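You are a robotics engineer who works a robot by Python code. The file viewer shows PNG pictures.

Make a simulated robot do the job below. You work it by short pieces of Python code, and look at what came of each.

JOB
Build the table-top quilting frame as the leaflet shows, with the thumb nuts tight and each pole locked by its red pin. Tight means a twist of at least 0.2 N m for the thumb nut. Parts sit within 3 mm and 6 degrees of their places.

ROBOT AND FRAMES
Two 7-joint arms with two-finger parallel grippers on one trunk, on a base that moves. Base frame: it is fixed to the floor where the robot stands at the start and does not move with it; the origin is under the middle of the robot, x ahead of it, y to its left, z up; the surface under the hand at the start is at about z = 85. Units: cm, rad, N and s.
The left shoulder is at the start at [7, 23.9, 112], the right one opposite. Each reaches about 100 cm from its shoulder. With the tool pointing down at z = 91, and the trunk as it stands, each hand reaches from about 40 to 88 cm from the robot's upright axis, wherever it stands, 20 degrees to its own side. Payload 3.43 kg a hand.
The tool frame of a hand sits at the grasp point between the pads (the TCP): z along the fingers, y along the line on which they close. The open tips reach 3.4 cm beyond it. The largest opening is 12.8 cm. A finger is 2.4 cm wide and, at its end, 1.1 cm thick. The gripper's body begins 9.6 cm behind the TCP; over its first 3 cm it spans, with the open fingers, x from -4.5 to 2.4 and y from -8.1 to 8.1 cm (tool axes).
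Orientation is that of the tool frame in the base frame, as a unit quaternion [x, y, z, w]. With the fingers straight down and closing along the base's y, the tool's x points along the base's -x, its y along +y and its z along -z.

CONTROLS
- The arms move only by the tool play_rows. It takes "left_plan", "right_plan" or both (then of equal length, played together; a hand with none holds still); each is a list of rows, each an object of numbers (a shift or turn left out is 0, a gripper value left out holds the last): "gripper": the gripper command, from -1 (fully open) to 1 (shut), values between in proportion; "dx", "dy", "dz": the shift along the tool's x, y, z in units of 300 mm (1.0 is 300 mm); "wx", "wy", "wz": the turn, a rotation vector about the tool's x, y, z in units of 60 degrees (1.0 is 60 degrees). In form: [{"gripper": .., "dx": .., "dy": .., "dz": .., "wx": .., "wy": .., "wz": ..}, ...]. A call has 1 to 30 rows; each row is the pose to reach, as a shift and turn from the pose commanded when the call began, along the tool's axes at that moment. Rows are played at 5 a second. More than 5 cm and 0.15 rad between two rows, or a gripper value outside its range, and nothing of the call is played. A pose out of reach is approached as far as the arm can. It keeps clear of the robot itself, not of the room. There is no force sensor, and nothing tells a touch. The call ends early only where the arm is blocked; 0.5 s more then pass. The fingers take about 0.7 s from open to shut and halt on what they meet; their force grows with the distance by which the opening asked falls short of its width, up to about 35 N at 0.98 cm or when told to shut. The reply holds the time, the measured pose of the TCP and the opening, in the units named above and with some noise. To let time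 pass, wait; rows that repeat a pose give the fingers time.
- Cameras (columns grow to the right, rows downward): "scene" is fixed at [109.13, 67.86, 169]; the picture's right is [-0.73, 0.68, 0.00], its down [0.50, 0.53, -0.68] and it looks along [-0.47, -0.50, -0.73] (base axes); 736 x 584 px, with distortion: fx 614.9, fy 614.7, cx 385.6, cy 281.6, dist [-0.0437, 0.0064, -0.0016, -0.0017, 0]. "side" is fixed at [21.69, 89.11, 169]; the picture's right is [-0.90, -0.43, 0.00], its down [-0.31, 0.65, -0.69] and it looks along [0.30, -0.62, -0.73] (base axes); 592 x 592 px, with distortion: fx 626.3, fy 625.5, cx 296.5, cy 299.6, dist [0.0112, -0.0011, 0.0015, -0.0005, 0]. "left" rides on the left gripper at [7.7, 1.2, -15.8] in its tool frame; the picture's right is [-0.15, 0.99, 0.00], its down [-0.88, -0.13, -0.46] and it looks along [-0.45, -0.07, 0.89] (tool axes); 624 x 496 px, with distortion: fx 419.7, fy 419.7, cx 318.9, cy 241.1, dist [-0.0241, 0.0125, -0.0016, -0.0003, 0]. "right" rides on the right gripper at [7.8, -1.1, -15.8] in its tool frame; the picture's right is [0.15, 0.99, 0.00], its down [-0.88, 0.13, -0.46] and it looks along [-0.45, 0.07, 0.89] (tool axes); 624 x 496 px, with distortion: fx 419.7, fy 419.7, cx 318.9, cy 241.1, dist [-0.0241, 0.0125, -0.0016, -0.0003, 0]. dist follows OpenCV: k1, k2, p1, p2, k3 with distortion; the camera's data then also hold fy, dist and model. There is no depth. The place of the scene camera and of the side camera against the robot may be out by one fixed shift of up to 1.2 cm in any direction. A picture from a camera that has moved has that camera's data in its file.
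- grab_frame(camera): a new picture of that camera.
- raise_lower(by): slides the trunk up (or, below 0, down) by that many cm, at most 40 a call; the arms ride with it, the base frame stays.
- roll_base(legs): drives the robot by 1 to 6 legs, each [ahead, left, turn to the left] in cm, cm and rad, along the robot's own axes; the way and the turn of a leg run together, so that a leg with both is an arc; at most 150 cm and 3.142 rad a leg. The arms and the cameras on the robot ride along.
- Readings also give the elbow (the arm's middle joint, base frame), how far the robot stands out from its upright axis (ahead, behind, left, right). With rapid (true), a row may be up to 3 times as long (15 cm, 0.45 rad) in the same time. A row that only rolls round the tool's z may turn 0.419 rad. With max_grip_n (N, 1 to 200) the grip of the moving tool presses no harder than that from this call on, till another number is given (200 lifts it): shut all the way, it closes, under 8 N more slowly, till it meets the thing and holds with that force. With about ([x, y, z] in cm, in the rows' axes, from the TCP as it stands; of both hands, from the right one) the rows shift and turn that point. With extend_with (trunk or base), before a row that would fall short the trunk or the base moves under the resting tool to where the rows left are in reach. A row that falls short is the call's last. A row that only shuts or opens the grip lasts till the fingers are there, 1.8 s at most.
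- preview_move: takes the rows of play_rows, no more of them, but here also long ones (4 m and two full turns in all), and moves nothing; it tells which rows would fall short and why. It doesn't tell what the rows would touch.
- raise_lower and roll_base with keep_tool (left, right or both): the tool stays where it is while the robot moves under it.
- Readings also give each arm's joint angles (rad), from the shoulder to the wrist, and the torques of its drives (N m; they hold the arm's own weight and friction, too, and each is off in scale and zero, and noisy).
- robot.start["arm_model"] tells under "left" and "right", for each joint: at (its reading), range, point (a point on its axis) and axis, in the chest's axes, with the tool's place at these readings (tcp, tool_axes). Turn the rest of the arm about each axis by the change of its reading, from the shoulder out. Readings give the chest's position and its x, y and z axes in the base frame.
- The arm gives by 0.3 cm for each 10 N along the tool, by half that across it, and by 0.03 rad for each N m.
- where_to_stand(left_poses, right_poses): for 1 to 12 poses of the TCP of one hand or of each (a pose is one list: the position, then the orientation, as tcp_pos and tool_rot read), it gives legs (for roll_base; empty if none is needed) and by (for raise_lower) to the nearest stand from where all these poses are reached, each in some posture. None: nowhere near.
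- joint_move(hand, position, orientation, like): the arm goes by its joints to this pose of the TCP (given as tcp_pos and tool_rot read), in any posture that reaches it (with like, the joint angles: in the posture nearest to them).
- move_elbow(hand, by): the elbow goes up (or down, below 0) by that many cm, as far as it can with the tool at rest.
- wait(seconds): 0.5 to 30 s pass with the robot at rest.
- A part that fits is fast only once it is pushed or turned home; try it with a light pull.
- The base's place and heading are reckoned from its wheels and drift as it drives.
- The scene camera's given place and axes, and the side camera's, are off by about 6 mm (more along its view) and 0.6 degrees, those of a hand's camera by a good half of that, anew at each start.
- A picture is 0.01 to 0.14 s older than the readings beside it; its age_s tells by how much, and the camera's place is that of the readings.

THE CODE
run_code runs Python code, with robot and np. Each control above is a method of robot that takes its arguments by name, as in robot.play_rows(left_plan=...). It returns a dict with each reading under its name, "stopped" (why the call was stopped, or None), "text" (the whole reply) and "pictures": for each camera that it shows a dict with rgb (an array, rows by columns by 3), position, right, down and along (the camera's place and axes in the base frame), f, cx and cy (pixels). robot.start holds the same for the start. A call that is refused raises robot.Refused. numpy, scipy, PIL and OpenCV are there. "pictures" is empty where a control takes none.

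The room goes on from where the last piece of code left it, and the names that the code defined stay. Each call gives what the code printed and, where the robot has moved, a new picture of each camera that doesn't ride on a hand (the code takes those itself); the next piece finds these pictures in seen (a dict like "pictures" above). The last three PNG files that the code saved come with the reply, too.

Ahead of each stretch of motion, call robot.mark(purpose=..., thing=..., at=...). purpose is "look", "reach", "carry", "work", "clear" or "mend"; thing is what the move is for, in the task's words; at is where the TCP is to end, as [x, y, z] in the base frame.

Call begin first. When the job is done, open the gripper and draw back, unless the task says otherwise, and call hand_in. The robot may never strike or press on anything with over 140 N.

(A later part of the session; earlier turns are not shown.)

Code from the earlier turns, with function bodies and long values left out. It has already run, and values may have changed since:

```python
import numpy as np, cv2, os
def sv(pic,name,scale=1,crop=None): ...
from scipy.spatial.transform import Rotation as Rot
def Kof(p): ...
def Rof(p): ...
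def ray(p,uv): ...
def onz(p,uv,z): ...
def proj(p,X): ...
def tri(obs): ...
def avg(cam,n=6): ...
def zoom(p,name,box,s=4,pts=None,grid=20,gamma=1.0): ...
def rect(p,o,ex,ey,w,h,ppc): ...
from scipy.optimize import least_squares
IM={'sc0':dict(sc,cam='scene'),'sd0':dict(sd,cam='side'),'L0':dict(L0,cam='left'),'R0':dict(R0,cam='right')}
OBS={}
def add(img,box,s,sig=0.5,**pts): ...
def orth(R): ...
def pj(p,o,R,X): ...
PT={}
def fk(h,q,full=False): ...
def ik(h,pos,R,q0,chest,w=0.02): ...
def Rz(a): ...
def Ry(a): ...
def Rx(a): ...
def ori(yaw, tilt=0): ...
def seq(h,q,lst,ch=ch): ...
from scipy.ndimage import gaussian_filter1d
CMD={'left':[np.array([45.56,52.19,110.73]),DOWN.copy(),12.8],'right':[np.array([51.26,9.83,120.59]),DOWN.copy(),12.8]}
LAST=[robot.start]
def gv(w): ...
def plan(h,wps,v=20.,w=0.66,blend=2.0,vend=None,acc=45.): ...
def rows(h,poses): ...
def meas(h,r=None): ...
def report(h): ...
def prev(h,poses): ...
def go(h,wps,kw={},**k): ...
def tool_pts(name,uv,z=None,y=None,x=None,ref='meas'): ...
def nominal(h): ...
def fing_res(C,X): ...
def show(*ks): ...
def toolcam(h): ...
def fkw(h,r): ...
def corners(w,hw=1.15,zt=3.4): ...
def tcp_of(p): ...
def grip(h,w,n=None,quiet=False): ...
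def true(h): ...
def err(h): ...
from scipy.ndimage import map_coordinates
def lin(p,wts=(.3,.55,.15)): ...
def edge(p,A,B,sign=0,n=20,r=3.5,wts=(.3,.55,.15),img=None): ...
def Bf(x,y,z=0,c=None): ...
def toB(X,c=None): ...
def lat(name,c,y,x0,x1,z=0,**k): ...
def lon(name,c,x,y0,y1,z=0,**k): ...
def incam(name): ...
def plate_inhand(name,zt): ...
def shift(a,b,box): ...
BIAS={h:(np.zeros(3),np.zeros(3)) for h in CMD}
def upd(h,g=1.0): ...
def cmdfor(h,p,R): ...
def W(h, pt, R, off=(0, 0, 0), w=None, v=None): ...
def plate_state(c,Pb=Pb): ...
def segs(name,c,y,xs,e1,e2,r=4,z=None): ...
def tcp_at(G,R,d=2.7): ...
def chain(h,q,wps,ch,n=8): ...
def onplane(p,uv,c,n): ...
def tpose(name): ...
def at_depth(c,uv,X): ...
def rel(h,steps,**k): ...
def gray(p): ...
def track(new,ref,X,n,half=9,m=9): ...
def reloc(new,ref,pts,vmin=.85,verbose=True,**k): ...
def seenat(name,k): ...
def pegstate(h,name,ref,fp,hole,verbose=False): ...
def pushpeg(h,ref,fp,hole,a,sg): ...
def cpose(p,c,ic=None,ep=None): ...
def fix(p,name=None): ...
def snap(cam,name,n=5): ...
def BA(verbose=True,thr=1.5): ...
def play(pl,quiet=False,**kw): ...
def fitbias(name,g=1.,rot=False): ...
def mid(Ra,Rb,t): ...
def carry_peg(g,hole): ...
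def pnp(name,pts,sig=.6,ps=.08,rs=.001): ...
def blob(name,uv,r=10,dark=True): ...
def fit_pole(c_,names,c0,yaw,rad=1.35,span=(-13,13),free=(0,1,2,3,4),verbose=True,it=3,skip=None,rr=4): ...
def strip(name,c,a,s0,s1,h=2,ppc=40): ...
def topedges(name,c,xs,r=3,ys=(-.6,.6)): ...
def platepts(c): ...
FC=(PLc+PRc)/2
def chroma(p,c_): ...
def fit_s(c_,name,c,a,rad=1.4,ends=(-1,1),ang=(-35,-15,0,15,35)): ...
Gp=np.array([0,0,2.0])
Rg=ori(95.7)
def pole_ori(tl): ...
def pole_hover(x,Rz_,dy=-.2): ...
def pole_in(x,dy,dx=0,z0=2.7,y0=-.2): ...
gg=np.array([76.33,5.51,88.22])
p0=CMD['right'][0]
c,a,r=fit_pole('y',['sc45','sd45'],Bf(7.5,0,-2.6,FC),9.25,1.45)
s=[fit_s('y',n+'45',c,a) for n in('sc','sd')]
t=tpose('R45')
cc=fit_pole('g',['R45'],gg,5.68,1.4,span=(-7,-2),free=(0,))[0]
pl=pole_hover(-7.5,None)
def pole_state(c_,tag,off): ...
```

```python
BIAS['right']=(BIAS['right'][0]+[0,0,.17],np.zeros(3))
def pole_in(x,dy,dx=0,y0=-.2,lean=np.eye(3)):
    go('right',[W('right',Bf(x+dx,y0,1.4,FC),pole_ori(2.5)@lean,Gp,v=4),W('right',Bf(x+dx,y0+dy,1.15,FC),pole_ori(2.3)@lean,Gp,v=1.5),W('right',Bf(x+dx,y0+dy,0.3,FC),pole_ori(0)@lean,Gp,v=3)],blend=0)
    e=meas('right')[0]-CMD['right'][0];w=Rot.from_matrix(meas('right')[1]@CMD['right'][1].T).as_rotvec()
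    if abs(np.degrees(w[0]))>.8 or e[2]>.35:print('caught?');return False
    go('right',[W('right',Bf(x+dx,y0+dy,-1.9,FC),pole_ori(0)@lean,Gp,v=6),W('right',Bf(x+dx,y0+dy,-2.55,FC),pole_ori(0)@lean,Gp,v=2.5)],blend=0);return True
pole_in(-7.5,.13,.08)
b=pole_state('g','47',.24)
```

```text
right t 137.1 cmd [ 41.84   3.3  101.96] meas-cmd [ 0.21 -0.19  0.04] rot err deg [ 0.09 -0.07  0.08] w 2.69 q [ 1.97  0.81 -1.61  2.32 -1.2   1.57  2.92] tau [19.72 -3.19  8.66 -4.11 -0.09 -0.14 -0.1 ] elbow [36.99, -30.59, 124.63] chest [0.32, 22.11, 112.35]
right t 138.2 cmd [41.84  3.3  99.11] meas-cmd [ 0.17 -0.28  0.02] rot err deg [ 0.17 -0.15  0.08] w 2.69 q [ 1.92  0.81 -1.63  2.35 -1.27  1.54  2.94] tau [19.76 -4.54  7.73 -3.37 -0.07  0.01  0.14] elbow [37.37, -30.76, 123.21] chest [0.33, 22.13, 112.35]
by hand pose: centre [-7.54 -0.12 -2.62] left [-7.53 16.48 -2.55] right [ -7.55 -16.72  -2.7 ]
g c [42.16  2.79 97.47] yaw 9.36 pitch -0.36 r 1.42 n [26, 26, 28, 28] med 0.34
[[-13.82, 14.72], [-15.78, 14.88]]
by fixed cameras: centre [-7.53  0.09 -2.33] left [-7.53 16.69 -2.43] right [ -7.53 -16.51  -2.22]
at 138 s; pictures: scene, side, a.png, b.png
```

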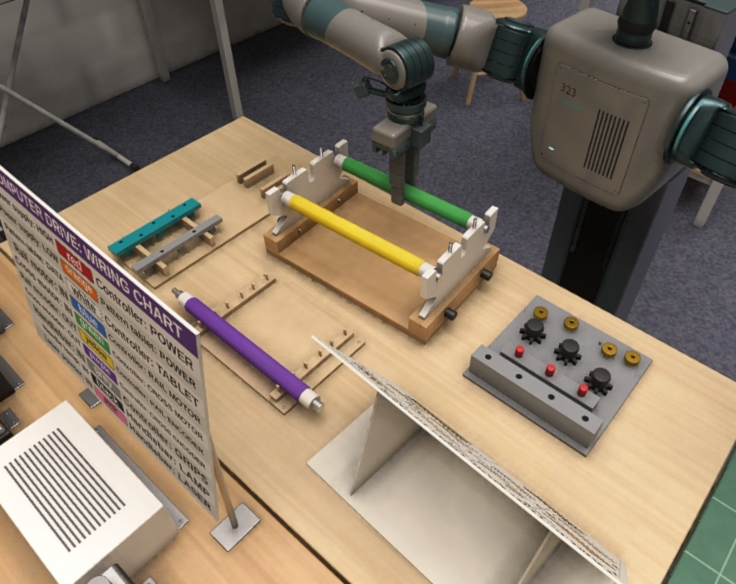

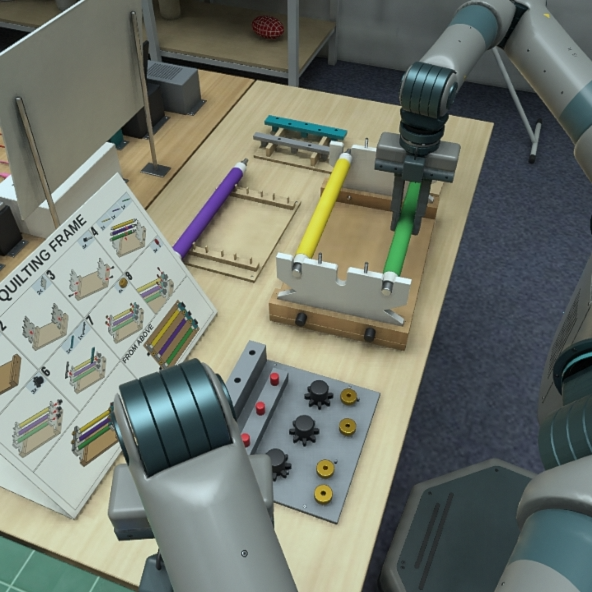

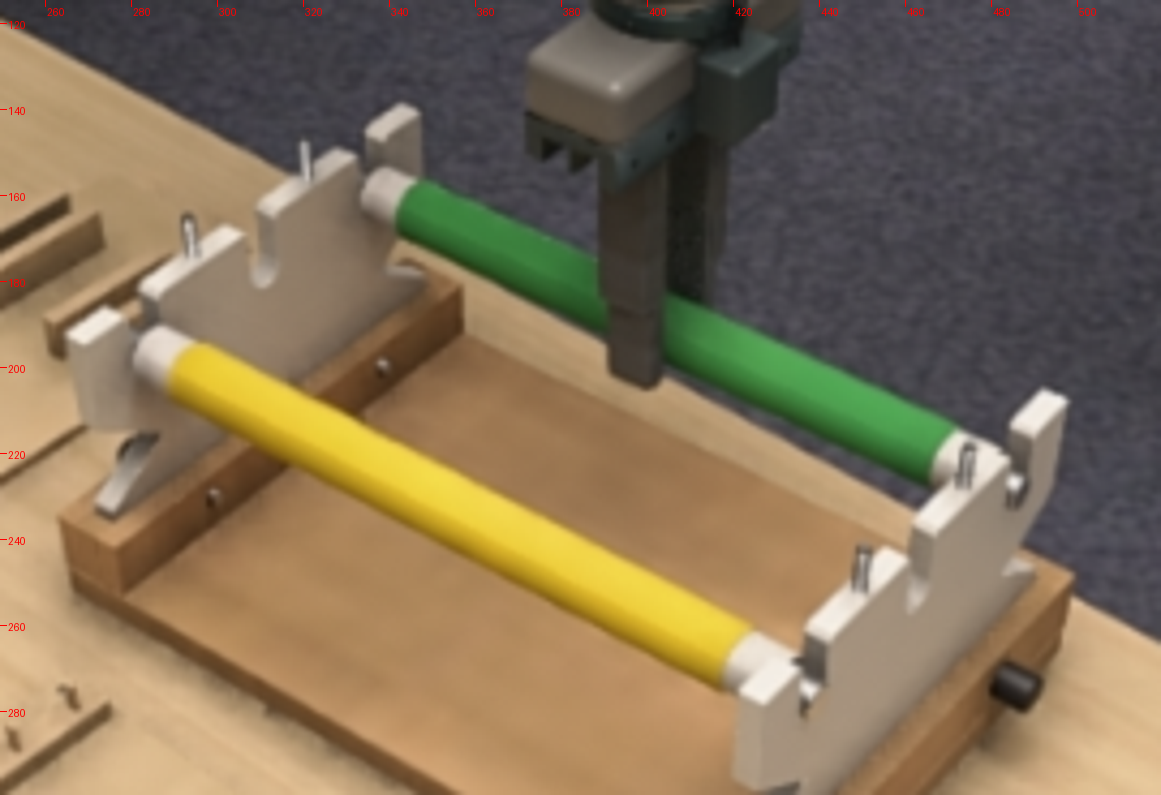

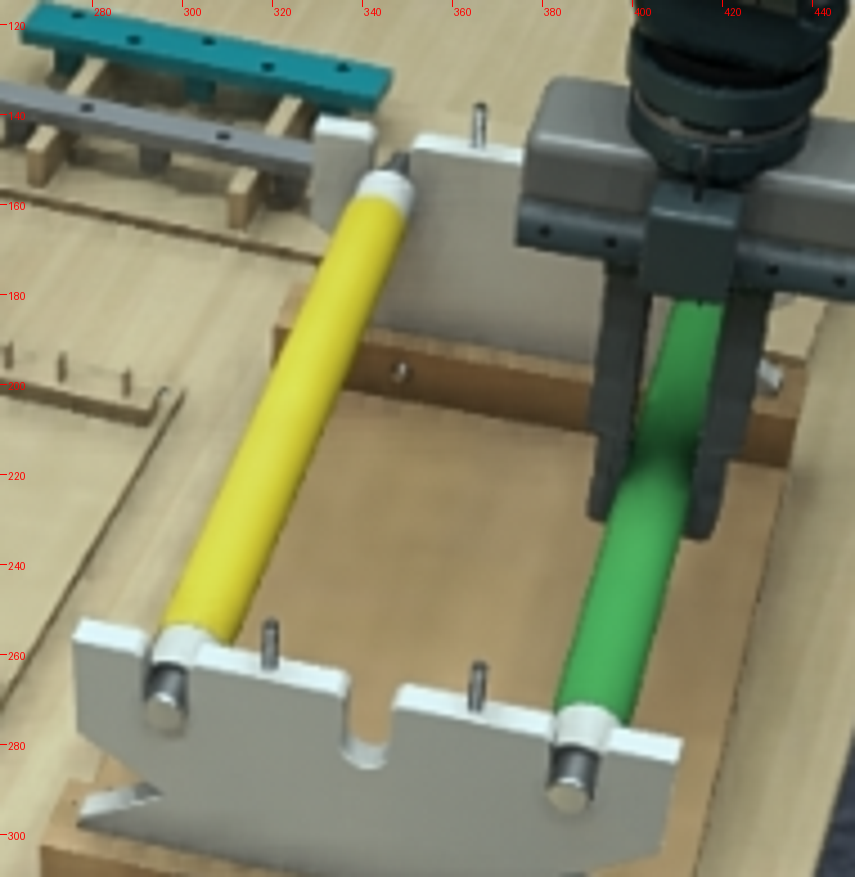

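```python
robot.mark(purpose='clear',thing='green pole',at=[41.9,3.3,106])
grip('right',4.4,quiet=True)
gp=np.array([82.3,6.03,88.22]);Rg2=Rg@Rx(9)
robot.mark(purpose='reach',thing='purple pole',at=[82,6,90.2])
BIAS['right']=(np.array([.45,-.52,.03]),np.zeros(3))
p0=CMD['right'][0]
pl=plan('right',[(p0+[0,0,7.5],None,4.4),W('right',gp+[-8,0,15],Rg2,Gp),W('right',gp+[-.9,0,5.5],Rg2,Gp),W('right',gp,Rg2,Gp,w=4.2,v=10)],blend=1.2)
print(np.array([p+R@[0,0,3.4] for p,R,_ in pl]).round(1).tolist())
play({'right':pl});snap('right','R48')
t=tpose('R48');print('pole centre in tool',(gp-t[0])@t[1])
cc=fit_pole('p',['R48'],gp,5.7,1.38,span=(-7,-2),free=(0,))[0];print(cc-gp)
sv(IM['R48'],'a.png',1.5)
```

```text
[[41.8, 3.3, 97.1], [41.8, 3.3, 100.2], [42.9, 3.4, 103.0], [46.6, 3.8, 103.0], [50.5, 4.2, 102.8], [54.4, 4.6, 102.7], [58.3, 5.0, 102.5], [62.2, 5.4, 102.3], [66.1, 5.8, 102.1], [70.0, 6.2, 102.0], [73.8, 6.5, 101.5], [76.3, 6.6, 98.8], [78.6, 6.6, 95.7], [80.4, 6.6, 93.2], [81.3, 6.6, 91.4], [81.6, 6.6, 89.5], [81.9, 6.6, 87.7], [82.1, 6.6, 86.8]]
right t 142.9 cmd [81.54  6.52 90.17] meas-cmd [ 0.22 -0.19 -0.13] rot err deg [ 0.21 -0.09  0.01] w 4.21 q [ 1.63  0.32 -1.68  0.97 -1.55  1.39  2.13] tau [32.44  0.86  7.91 -1.23 -0.21 -0.27  0.  ] elbow [48.89, -12.12, 114.79] chest [0.45, 22.17, 112.39]
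pole centre in tool [-0.11 -0.12  1.81]
p c [82.33  6.03 88.22] yaw 5.70 pitch 0.00 r 1.38 n [30, 30] med 0.46
[0.03 0.   0.  ]
at 143 s; pictures: scene, side, a.png
```

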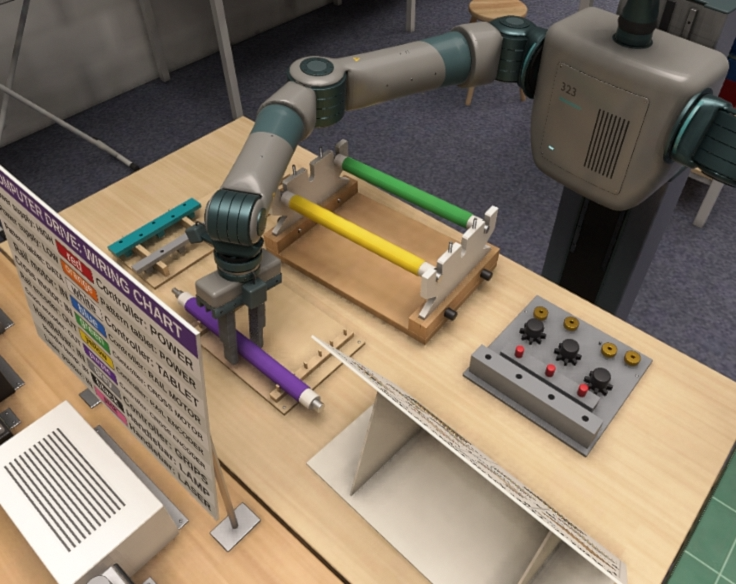

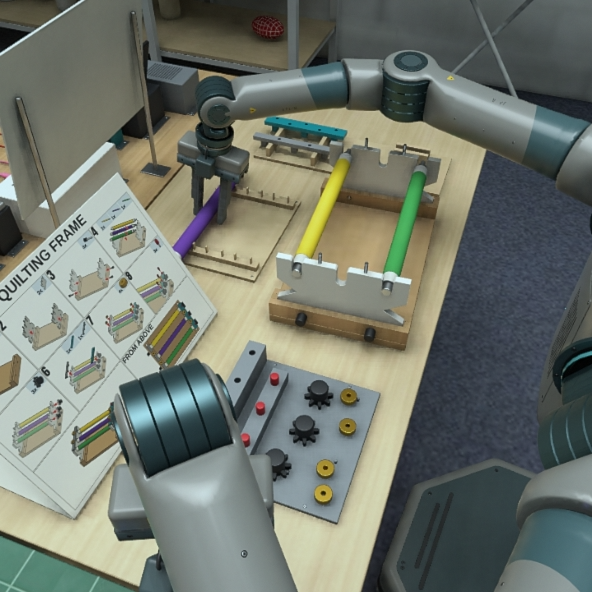

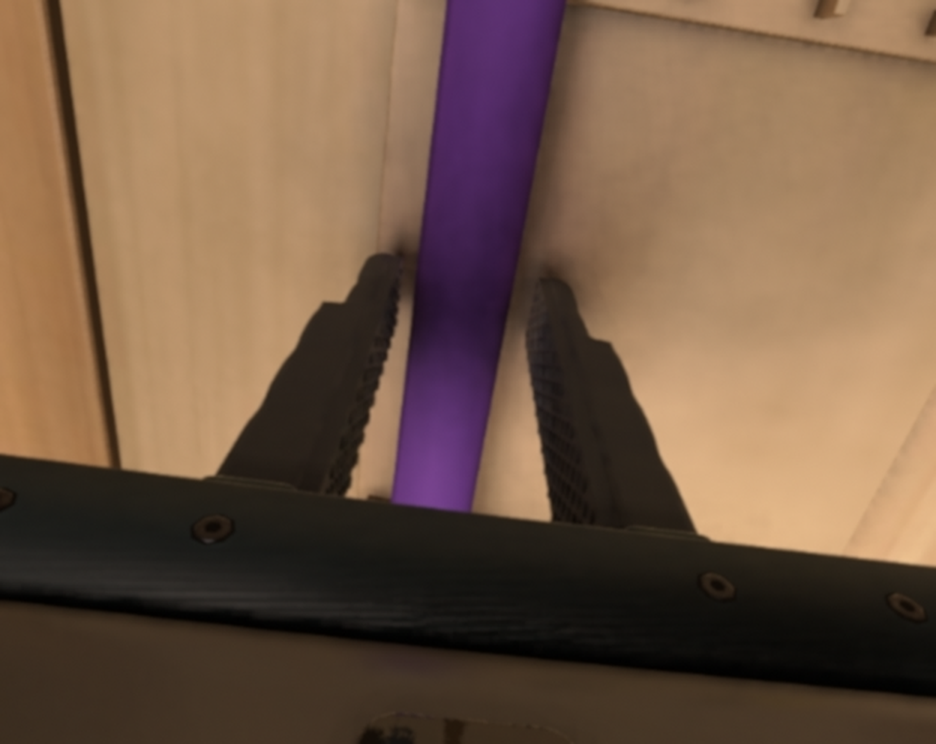

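```python
grip('right',0,quiet=True)
robot.mark(purpose='carry',thing='purple pole',at=list(map(float,Bf(0,0,-.4,FC))))
BIAS['right']=(np.array([.38,-.42,.12]),np.zeros(3))
p0=CMD['right'][0]
pl=plan('right',[(p0+[0,0,5],None,0,10),(np.r_[p0[:2]+[-8,-.8],107.5],mid(CMD['right'][1],pole_ori(1),.4)),W('right',Bf(0,-.2,5.3,FC),pole_ori(2.5),Gp),W('right',Bf(0,-.2,2.7,FC),pole_ori(2.5),Gp,v=6)],blend=1.3)
play({'right':pl})
b=pole_state('p','49',.30)
```

```text
right t 147.1 cmd [ 49.21   4.44 104.38] meas-cmd [ 0.39 -0.1   0.2 ] rot err deg [ 0.23 -0.1   0.09] w 2.71 q [ 1.96  0.71 -1.61  2.08 -1.23  1.66  2.79] tau [22.26 -2.49  9.09 -4.2  -0.13 -0.09  0.02] elbow [39.51, -27.59, 125.32] chest [0.38, 22.0, 112.48]
by hand pose: centre [-0.07 -0.22  2.78] left [-0.08 16.37  2.11] right [ -0.07 -16.81   3.45]
p c [ 49.58   3.91 102.74] yaw 9.21 pitch -2.18 r 1.37 n [26, 26, 18, 29] med 0.18
[[-13.94, 14.88], [-15.58, 15.02]]
by fixed cameras: centre [-0.03 -0.05  2.93] left [ 0.01 16.54  2.3 ] right [ -0.07 -16.64   3.56]
at 147 s; pictures: scene, side, a.png, b.png
```

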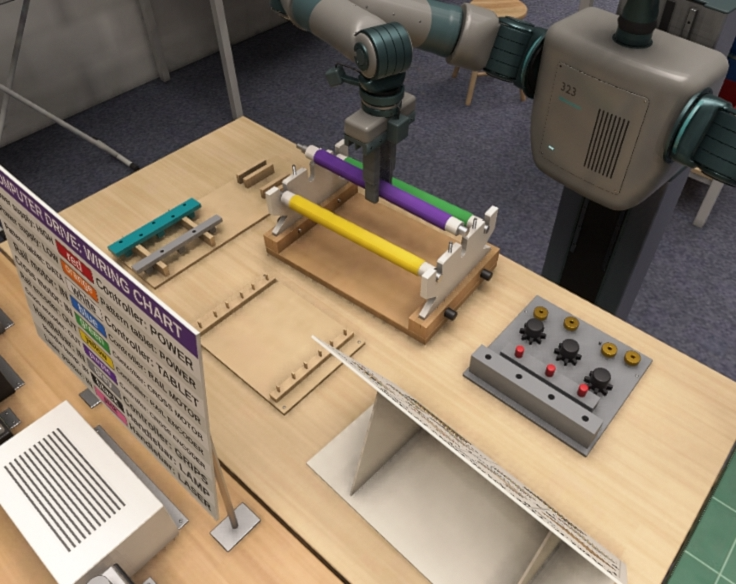

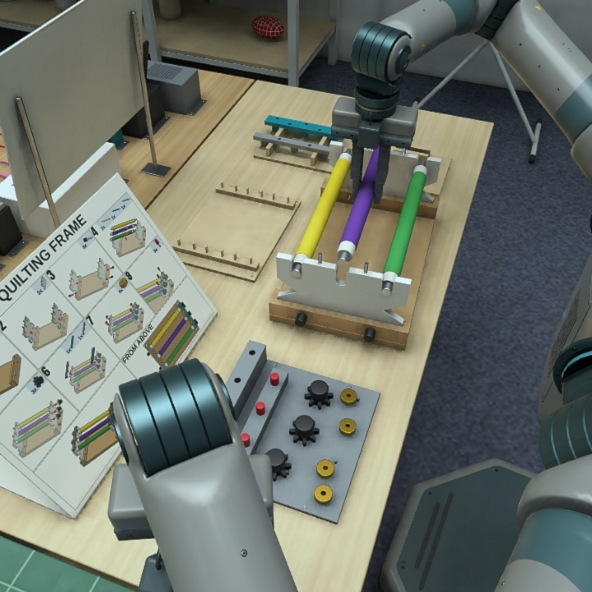

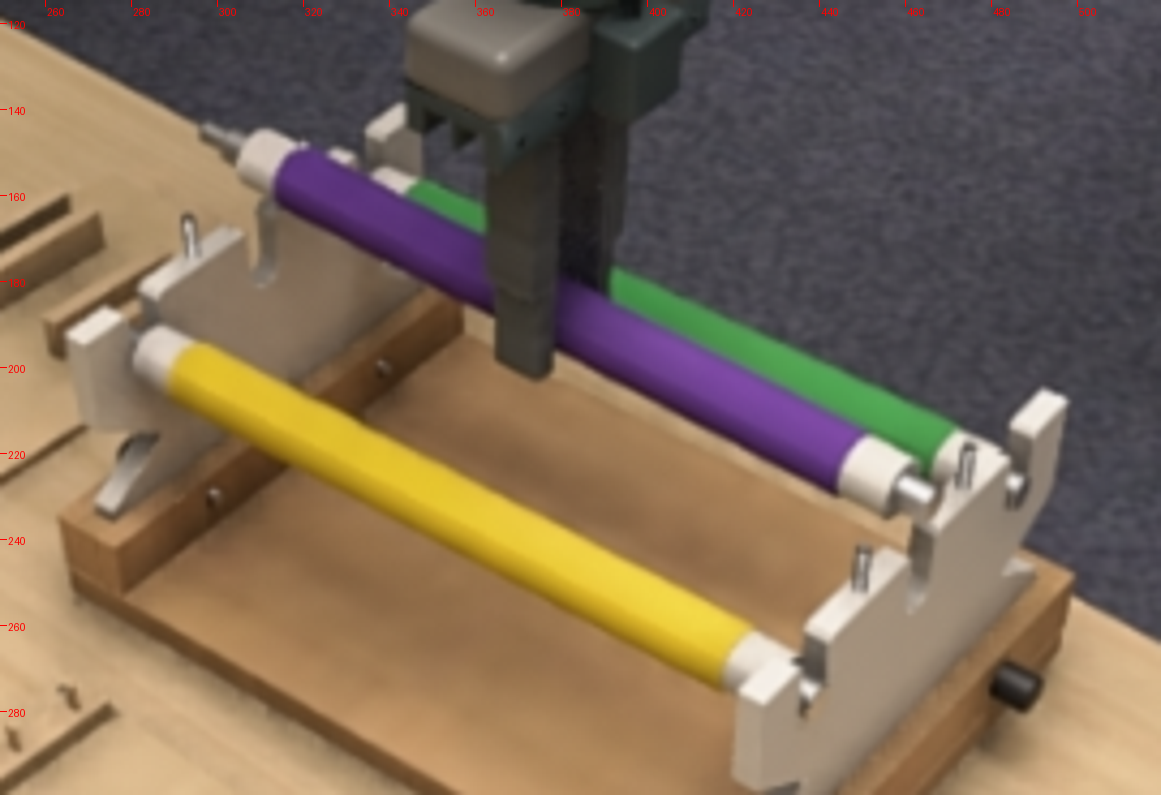

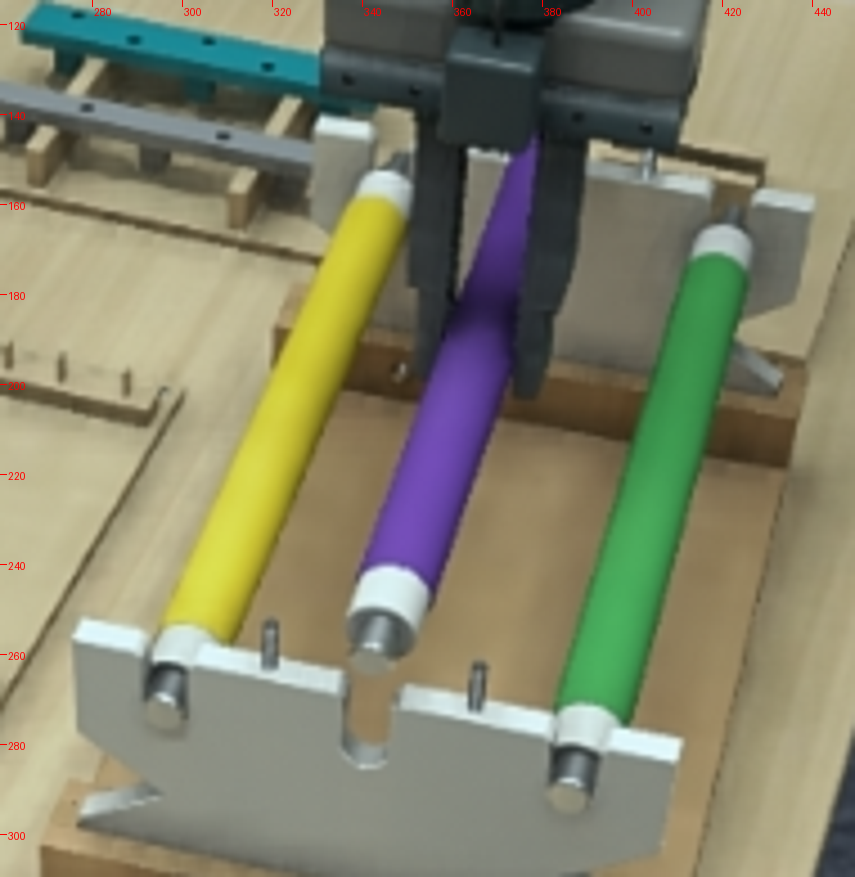

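```python
BIAS['right']=(BIAS['right'][0]+[0,0,.08],np.zeros(3))
pole_in(0,.11,0)
b=pole_state('p','50',.30)
def topview(name,c,z,w=7,ppc=70):
    return rect(fix(name),[c[0]+w/2,c[1]+w/2,z],[0,-1,0],[-1,0,0],w,w,ppc)
g=lambda a:(255*(a/255.)**.6).astype(np.uint8)
zoom(IM['L13'],'b.png',(350,0,510,135),6,gamma=.6)
zoom(IM['L26'],'c.png',(20,0,190,165),5,gamma=.6)
```

```text
right t 148.7 cmd [ 49.2    4.46 101.9 ] meas-cmd [ 0.34 -0.09 -0.12] rot err deg [-0.09  0.07 -0.01] w 2.71 q [ 1.92  0.74 -1.63  2.1  -1.26  1.59  2.77] tau [23.19 -3.29  8.99 -3.93  0.07 -0.17 -0.07] elbow [39.57, -28.05, 124.16] chest [0.39, 22.14, 112.36]
right t 149.8 cmd [49.2   4.46 99.05] meas-cmd [ 0.25 -0.25  0.1 ] rot err deg [-0.01  0.16 -0.01] w 2.71 q [ 1.88  0.74 -1.65  2.13 -1.31  1.56  2.79] tau [21.69 -3.39  8.56 -2.69 -0.19 -0.11  0.05] elbow [39.69, -28.45, 122.12] chest [0.4, 22.13, 112.36]
by hand pose: centre [ 0.03 -0.08 -2.46] left [ 0.02 16.52 -2.4 ] right [  0.03 -16.68  -2.52]
p c [49.55  4.05 97.4 ] yaw 9.25 pitch -0.04 r 1.36 n [25, 26, 19, 29] med 0.20
[[-13.94, 14.8], [-15.74, 14.92]]
by fixed cameras: centre [-0.03  0.05 -2.4 ] left [-0.   16.65 -2.41] right [ -0.06 -16.55  -2.38]
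at 150 s; pictures: scene, side, a.png, b.png, c.png
```

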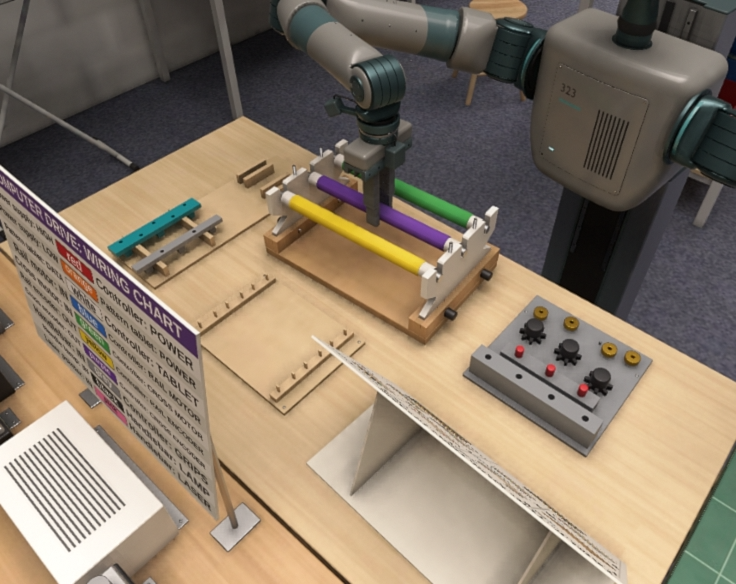

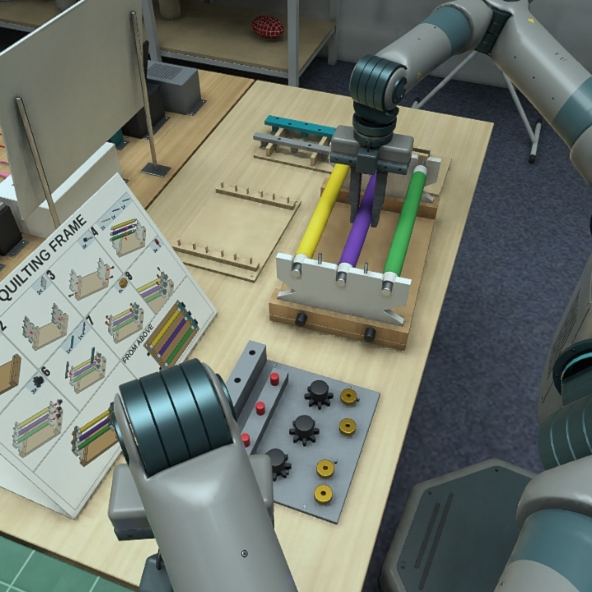

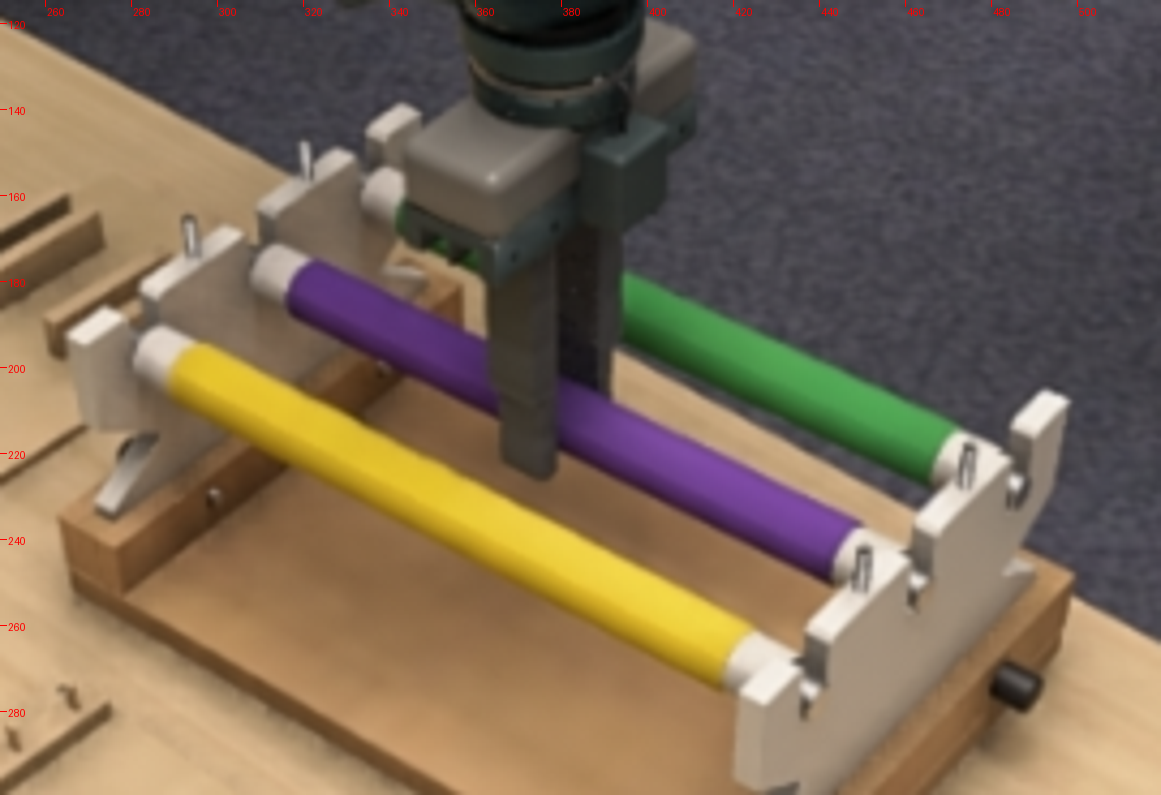

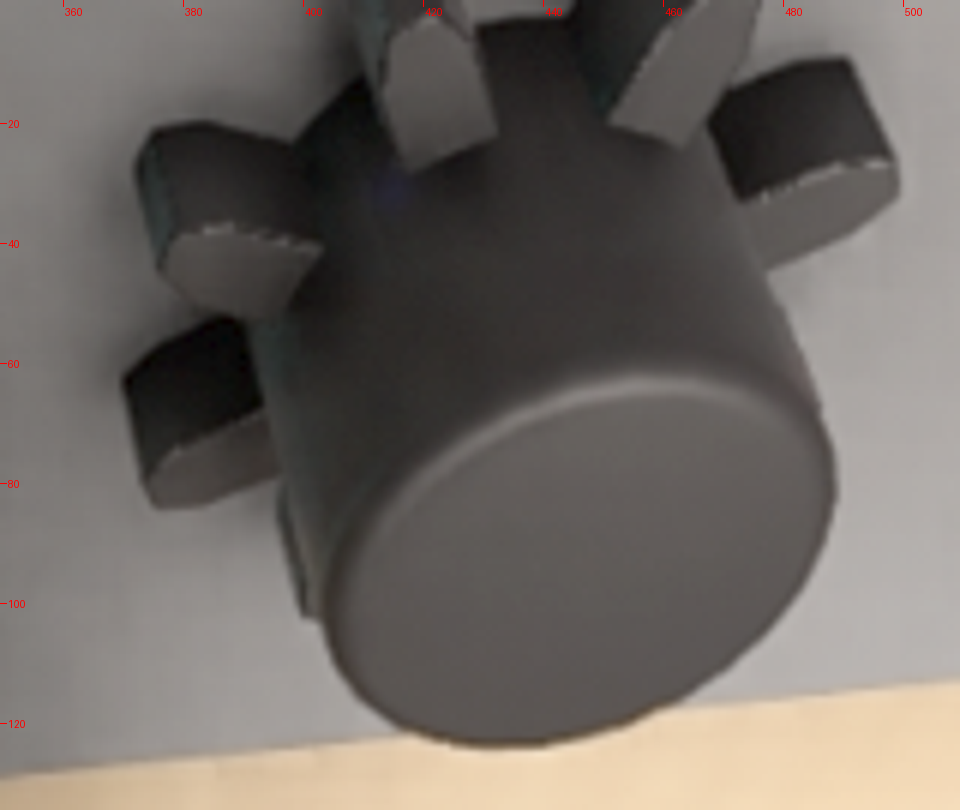

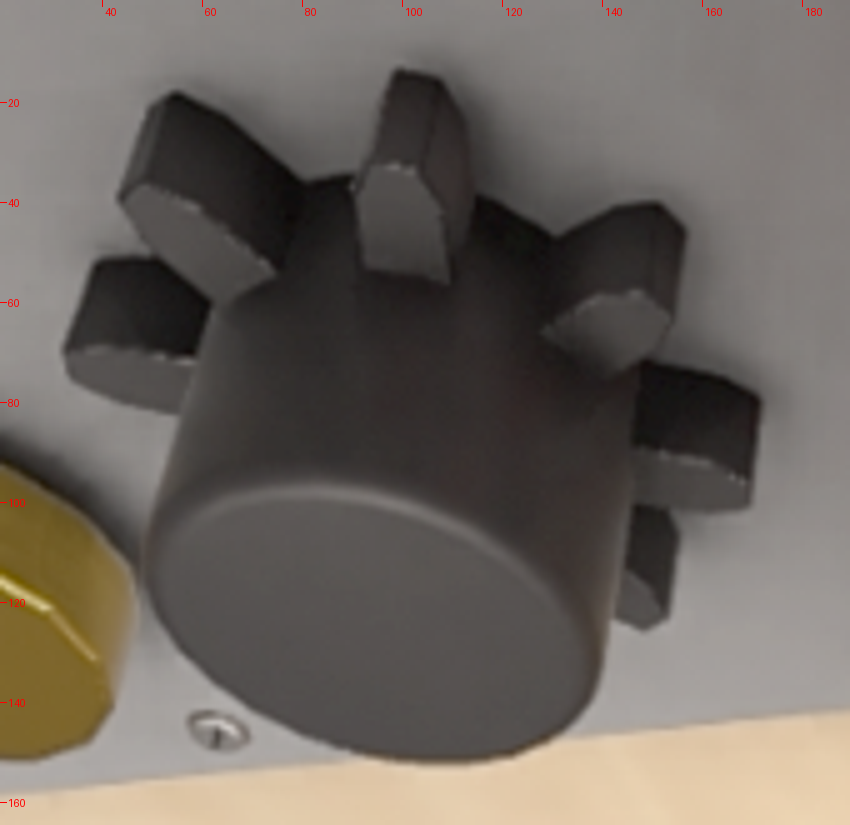

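```python
def topview(name,c,z,w=6,ppc=60,gam=.6):
    a=rect(fix(name),[c[0]+w/2,c[1]+w/2,z],[0,-1,0],[-1,0,0],w,w,ppc);a=(255*(a/255.)**gam).astype(np.uint8).copy()
    m=int(w*ppc/2)
    for r in(1.4,2.3):cv2.circle(a,(m,m),int(r*ppc),(0,255,255),1)
    return a
rowsI=[]
for z in(86.3,88.5):
    rowsI.append(np.concatenate([topview(n,PT[k],z) for n,k in(('L0','k1'),('L0','k2'),('L0','k3'),('L26','k1'))],1))
rowsI.append(np.concatenate([topview(n,PT[k],86.3) for n,k in(('R4','k1'),('R5','k1'),('L30','k3'),('L13','k1'))],1))
sv(np.concatenate(rowsI,0),'a.png');show('k1','k2','k3','trNm','trNp')
```

```text
k1 [43.57 36.58 88.46]
k2 [42.93 43.4  88.57]
k3 [44.24 50.36 88.63]
trNm [35.16 31.27 85.42]
trNp [32.87 54.02 85.29]
at 150 s; pictures: a.png
```

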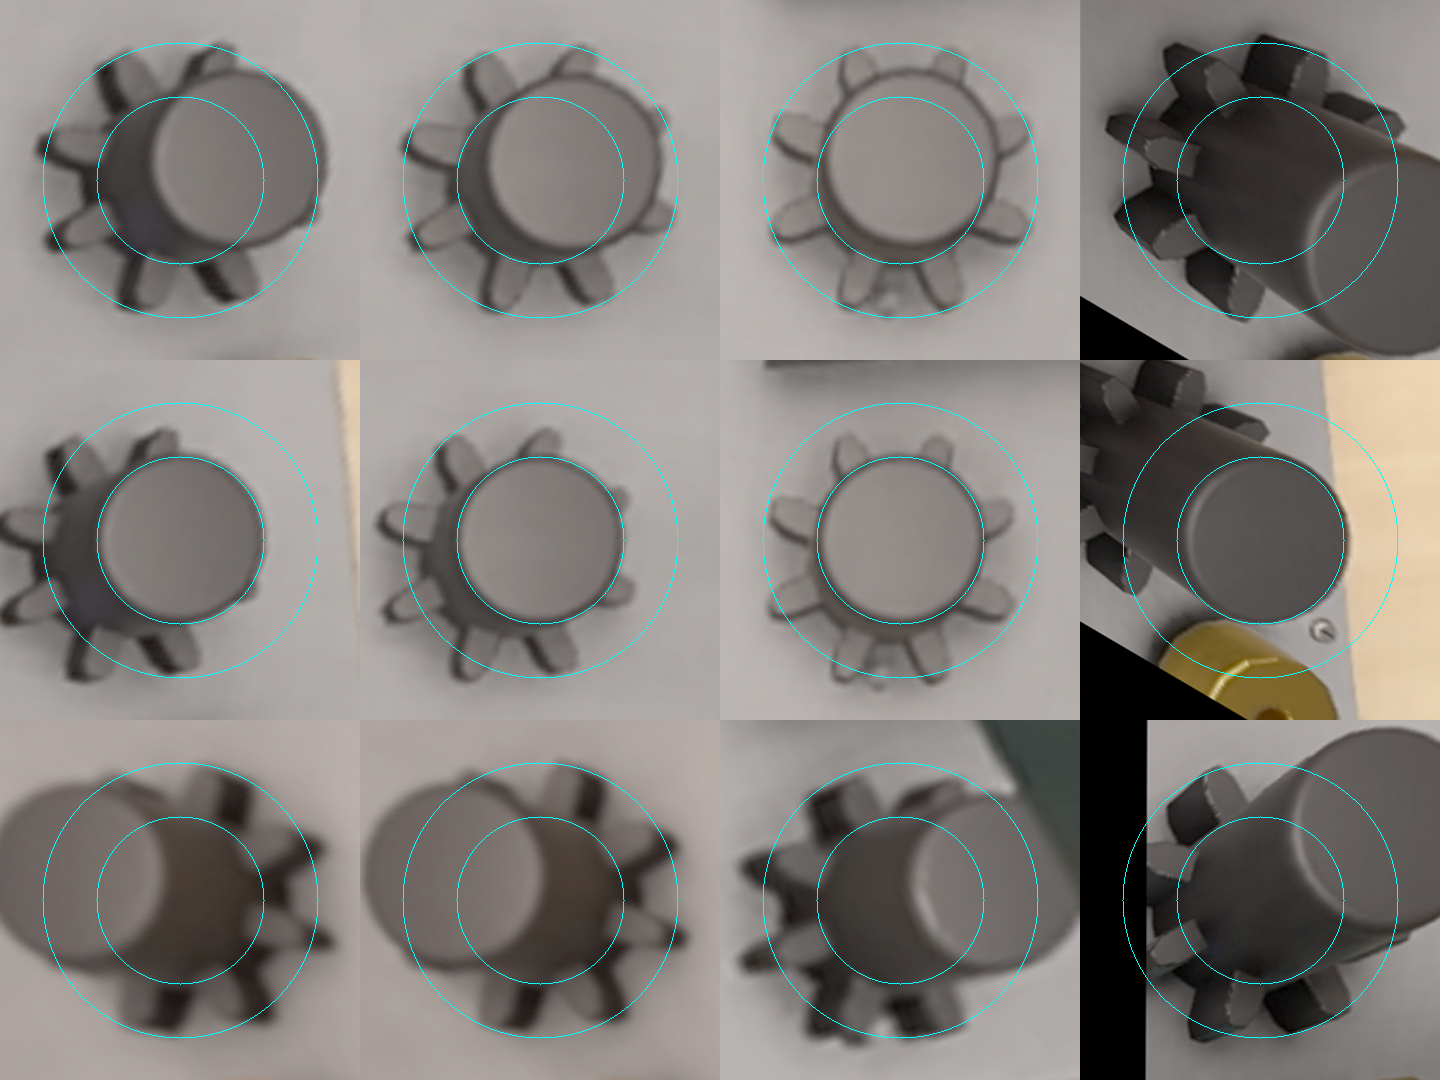

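```python
robot.mark(purpose='clear',thing='purple pole',at=[49.2,4.5,107])
grip('right',4.4,quiet=True)
Kt=np.array([0,0,1.4]);Kf=np.array([0,0,4.6]);k1=np.array([43.58,36.56,88.52]);Rk1=ori(-84.5)
robot.mark(purpose='reach',thing='ratchet wheel',at=[43.6,36.6,89.9])
BIAS['right']=(np.array([.22,-.45,.08]),np.zeros(3))
p0=CMD['right'][0]
pl=plan('right',[(p0+[0,0,9.5],None,4.4),((48,18,109.5),ori(180)),W('right',k1+[0,-1,16],ori(-100),Kt),W('right',k1+[0,0,5],Rk1,Kt,w=4.6)],blend=1.5)
print(np.array([p+R@[0,0,3.4] for p,R,_ in pl]).round(1).tolist())
play({'right':pl});snap('right','R51')
zoom(IM['R51'],'a.png',(0,0,624,360),2,pts=proj(fix('R51'),[PT[k] for k in('k1','k2','n1','n2','r1','r2','scNm','scFm','trNm','bkNm','rbNm')]),grid=50)
```

```text
[[49.2, 4.5, 97.1], [49.2, 4.5, 100.3], [49.2, 4.5, 104.0], [49.1, 5.4, 105.2], [49.0, 6.7, 105.3], [48.9, 7.9, 105.4], [48.8, 9.2, 105.5], [48.7, 10.4, 105.6], [48.6, 11.7, 105.7], [48.5, 12.9, 105.7], [48.3, 14.2, 105.8], [48.2, 15.4, 105.9], [48.1, 16.7, 106.0], [48.0, 18.0, 106.0], [47.6, 19.6, 105.8], [47.2, 21.2, 105.4], [46.7, 22.9, 105.1], [46.3, 24.6, 104.8], [45.9, 26.3, 104.4], [45.4, 27.9, 104.1], [45.0, 29.6, 103.7], [44.6, 31.3, 103.4], [44.1, 33.0, 103.1], [43.7, 34.6, 102.7], [43.4, 36.0, 101.4], [43.4, 36.4, 97.8], [43.4, 36.7, 94.5], [43.4, 36.9, 92.3], [43.4, 37.0, 91.4]]
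right t 157.7 cmd [43.36 37.01 94.84] meas-cmd [ 0.26 -0.09 -0.02] rot err deg [-0.09  0.24  0.01] w 4.52 q [ 1.64 -0.05 -1.47  1.8  -1.49  1.65  0.2 ] tau [24.37  0.59  9.68 -1.25  0.07 -0.08 -0.12] elbow [49.28, 3.81, 115.77] chest [0.42, 22.24, 112.6]
at 158 s; pictures: scene, side, a.png
```

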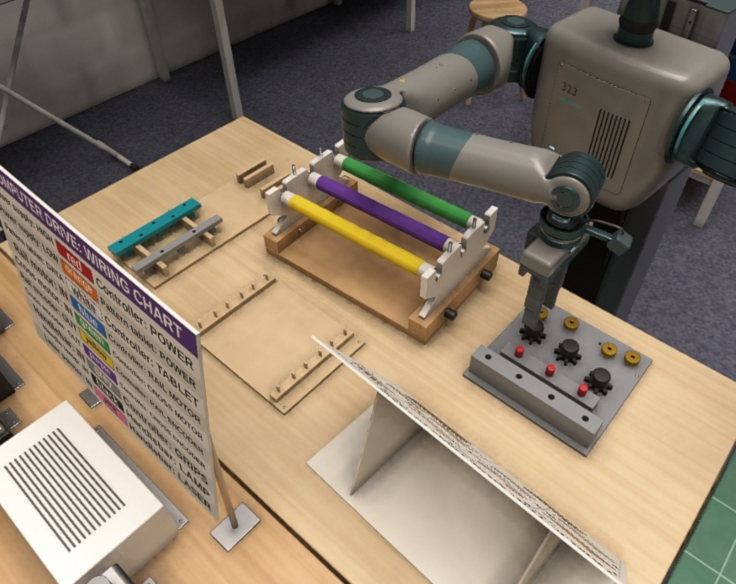

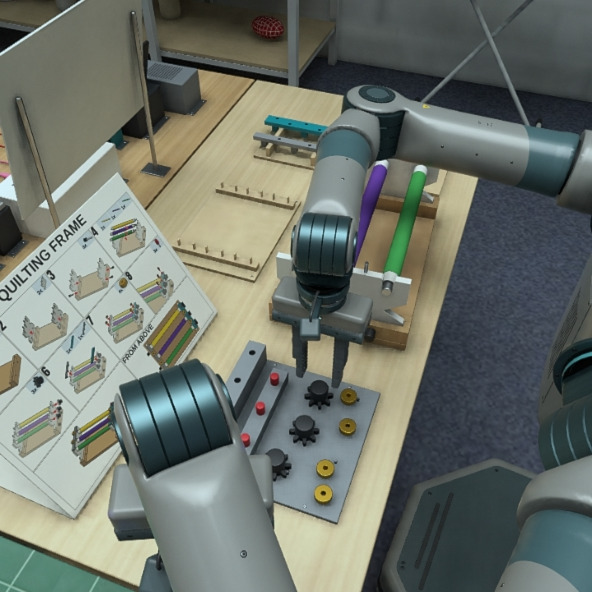

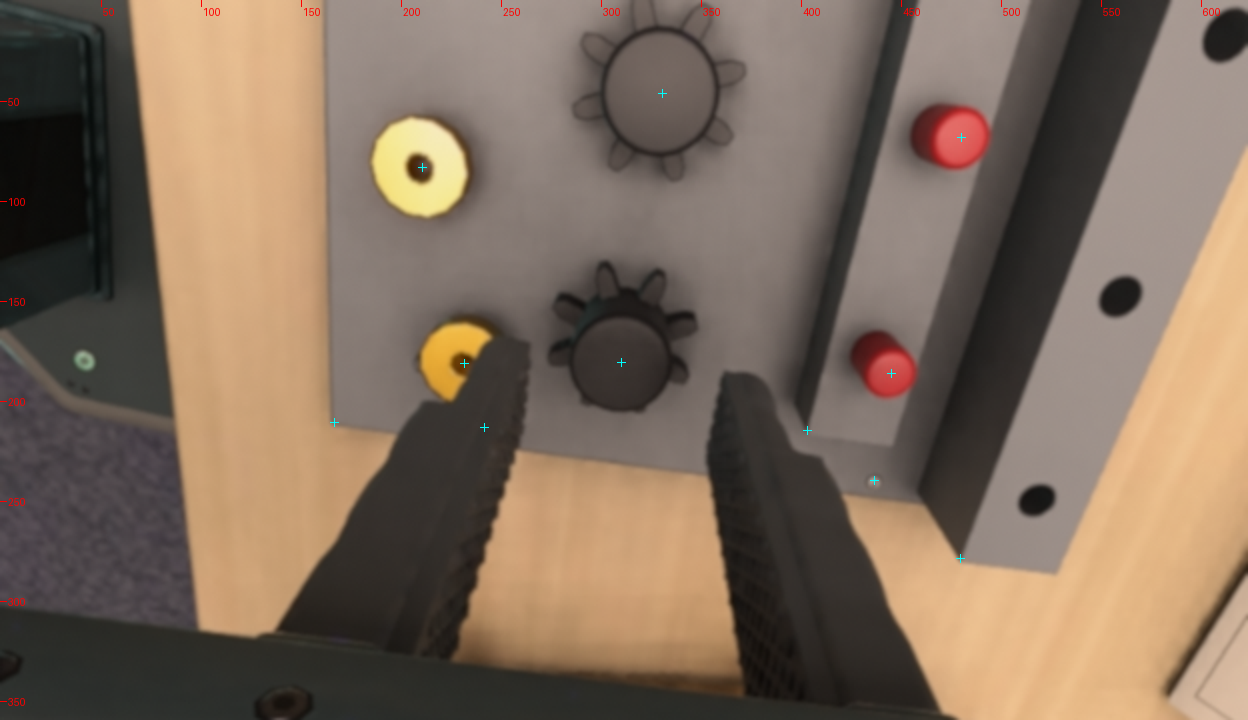

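```python
def fit_circle(name,c,r,n=np.array([0,0,1.]),angs=None,rr=3,sign=0,img=None,it=2,p=None,fix_r=False):
    p=p or fix(name);c=np.array(c,float);n=np.array(n,float);e1=np.cross(n,[.31,.2,.93]);e1=e1/np.linalg.norm(e1) if abs(n[2])<.99 else np.array([1.,0,0]);e2=np.cross(n,e1)
    G=lin(p)**.5 if img is None else img;angs=np.radians(np.arange(0,360,8) if angs is None else angs);s=np.arange(-rr-1,rr+1.01,.1)
    for k in range(it):
        D=np.outer(np.cos(angs),e1)+np.outer(np.sin(angs),e2);uv=proj(p,c+r*D);nn=proj(p,c+(r+.01)*D)-uv;nn/=np.linalg.norm(nn,axis=1)[:,None];E=[]
        for q,m in zip(uv,nn):
            g=gaussian_filter1d(map_coordinates(G,[q[1]+s*m[1],q[0]+s*m[0]],order=3,mode='nearest'),4,order=1);g=np.abs(g) if sign==0 else g*sign;E.append(q+s[10+np.argmax(g[10:-10])]*m)
        X=onplane(p,np.array(E),c,n)-c;xy=np.c_[X@e1,X@e2]
        so=least_squares(lambda z:np.linalg.norm(xy-z[:2],axis=1)-(r if fix_r else z[2]),[0,0,r],loss='soft_l1',f_scale=.015);c=c+so.x[0]*e1+so.x[1]*e2;r=r if fix_r else so.x[2]
    return c,round(r,3),round(float(np.median(np.abs(so.fun))),3)
add('R51',(0,0),2,k1=(621,364),k2=(660,91),n2=(419,167),r2=(959,137),r1=(889,373),scFm=(874,481),bkNm=(961,561),bkFm=(1056,573),rbFm=(892,446),trNm=(331,425),sig=.7)
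pnp('R51',[(PT[k],OBS[k]['R51'][:2]) for k in OBS if 'R51' in OBS[k]]);fitbias('R51')
print(fit_circle('R51',PT['k2']*[1,1,0]+[0,0,88.5],1.4,sign=1),fit_circle('R51',k1,1.4,sign=1,angs=np.arange(190,350,8),fix_r=True))
k1=at_depth(fix('R51'),OBS['k1']['R51'][:2],k1);print(k1)
Kt=np.array([0,0,1.55]);Kf=np.array([0,0,4.72])
go('right',[W('right',k1+[0,0,2.4],Rk1,Kt,w=3.8,v=8),W('right',k1,Rk1,Kt,v=5)],blend=.5)
snap('right','R52');grip('right',0);snap('right','R53')
zoom(IM['R52'],'a.png',(230,130,400,290),5,gamma=.7,pts=proj(toolcam('right'),[Kt]));zoom(IM['R53'],'b.png',(230,130,400,290),5,gamma=.7,pts=proj(toolcam('right'),[Kt]))
```

```text
pnp R51 [ 0.06 -0.03  0.1 ] [0.02 0.   0.  ] [[-0.1, 0.6], [0.7, 0.6], [-1.1, -0.5], [-0.1, 0.3], [0.1, -0.7], [-0.2, 1.1], [0.8, 0.4], [-0.6, -0.4], [-0.2, -1.4], [1.0, -1.5]]
R51 fit-cmd [ 0.31 -0.35  0.01] [-0.03  0.1   0.08]
(array([42.94, 43.39, 88.5 ]), np.float64(1.43), 0.004) (array([43.62, 36.55, 88.52]), 1.4, 0.009)
[43.63 36.59 88.51]
right t 159.1 cmd [43.32 36.94 90.06] meas-cmd [ 0.22 -0.3   0.09] rot err deg [-0.16 -0.01 -0.12] w 3.78 q [ 1.57 -0.04 -1.54  1.81 -1.56  1.6   0.2 ] tau [22.06 -0.55  7.88 -0.13  0.06 -0.34  0.01] elbow [49.84, 3.15, 112.45] chest [0.38, 22.2, 112.62]
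right t 159.7 cmd [43.32 36.94 90.06] meas-cmd [ 0.21 -0.28  0.09] rot err deg [-0.08  0.08 -0.12] w 2.79 q [ 1.57 -0.04 -1.54  1.81 -1.56  1.6   0.2 ] tau [22.78 -0.16  7.43 -0.7  -0.39 -0.26 -0.01] elbow [49.84, 3.15, 112.45] chest [0.22, 22.11, 112.65]
at 160 s; pictures: scene, side, a.png, b.png
```

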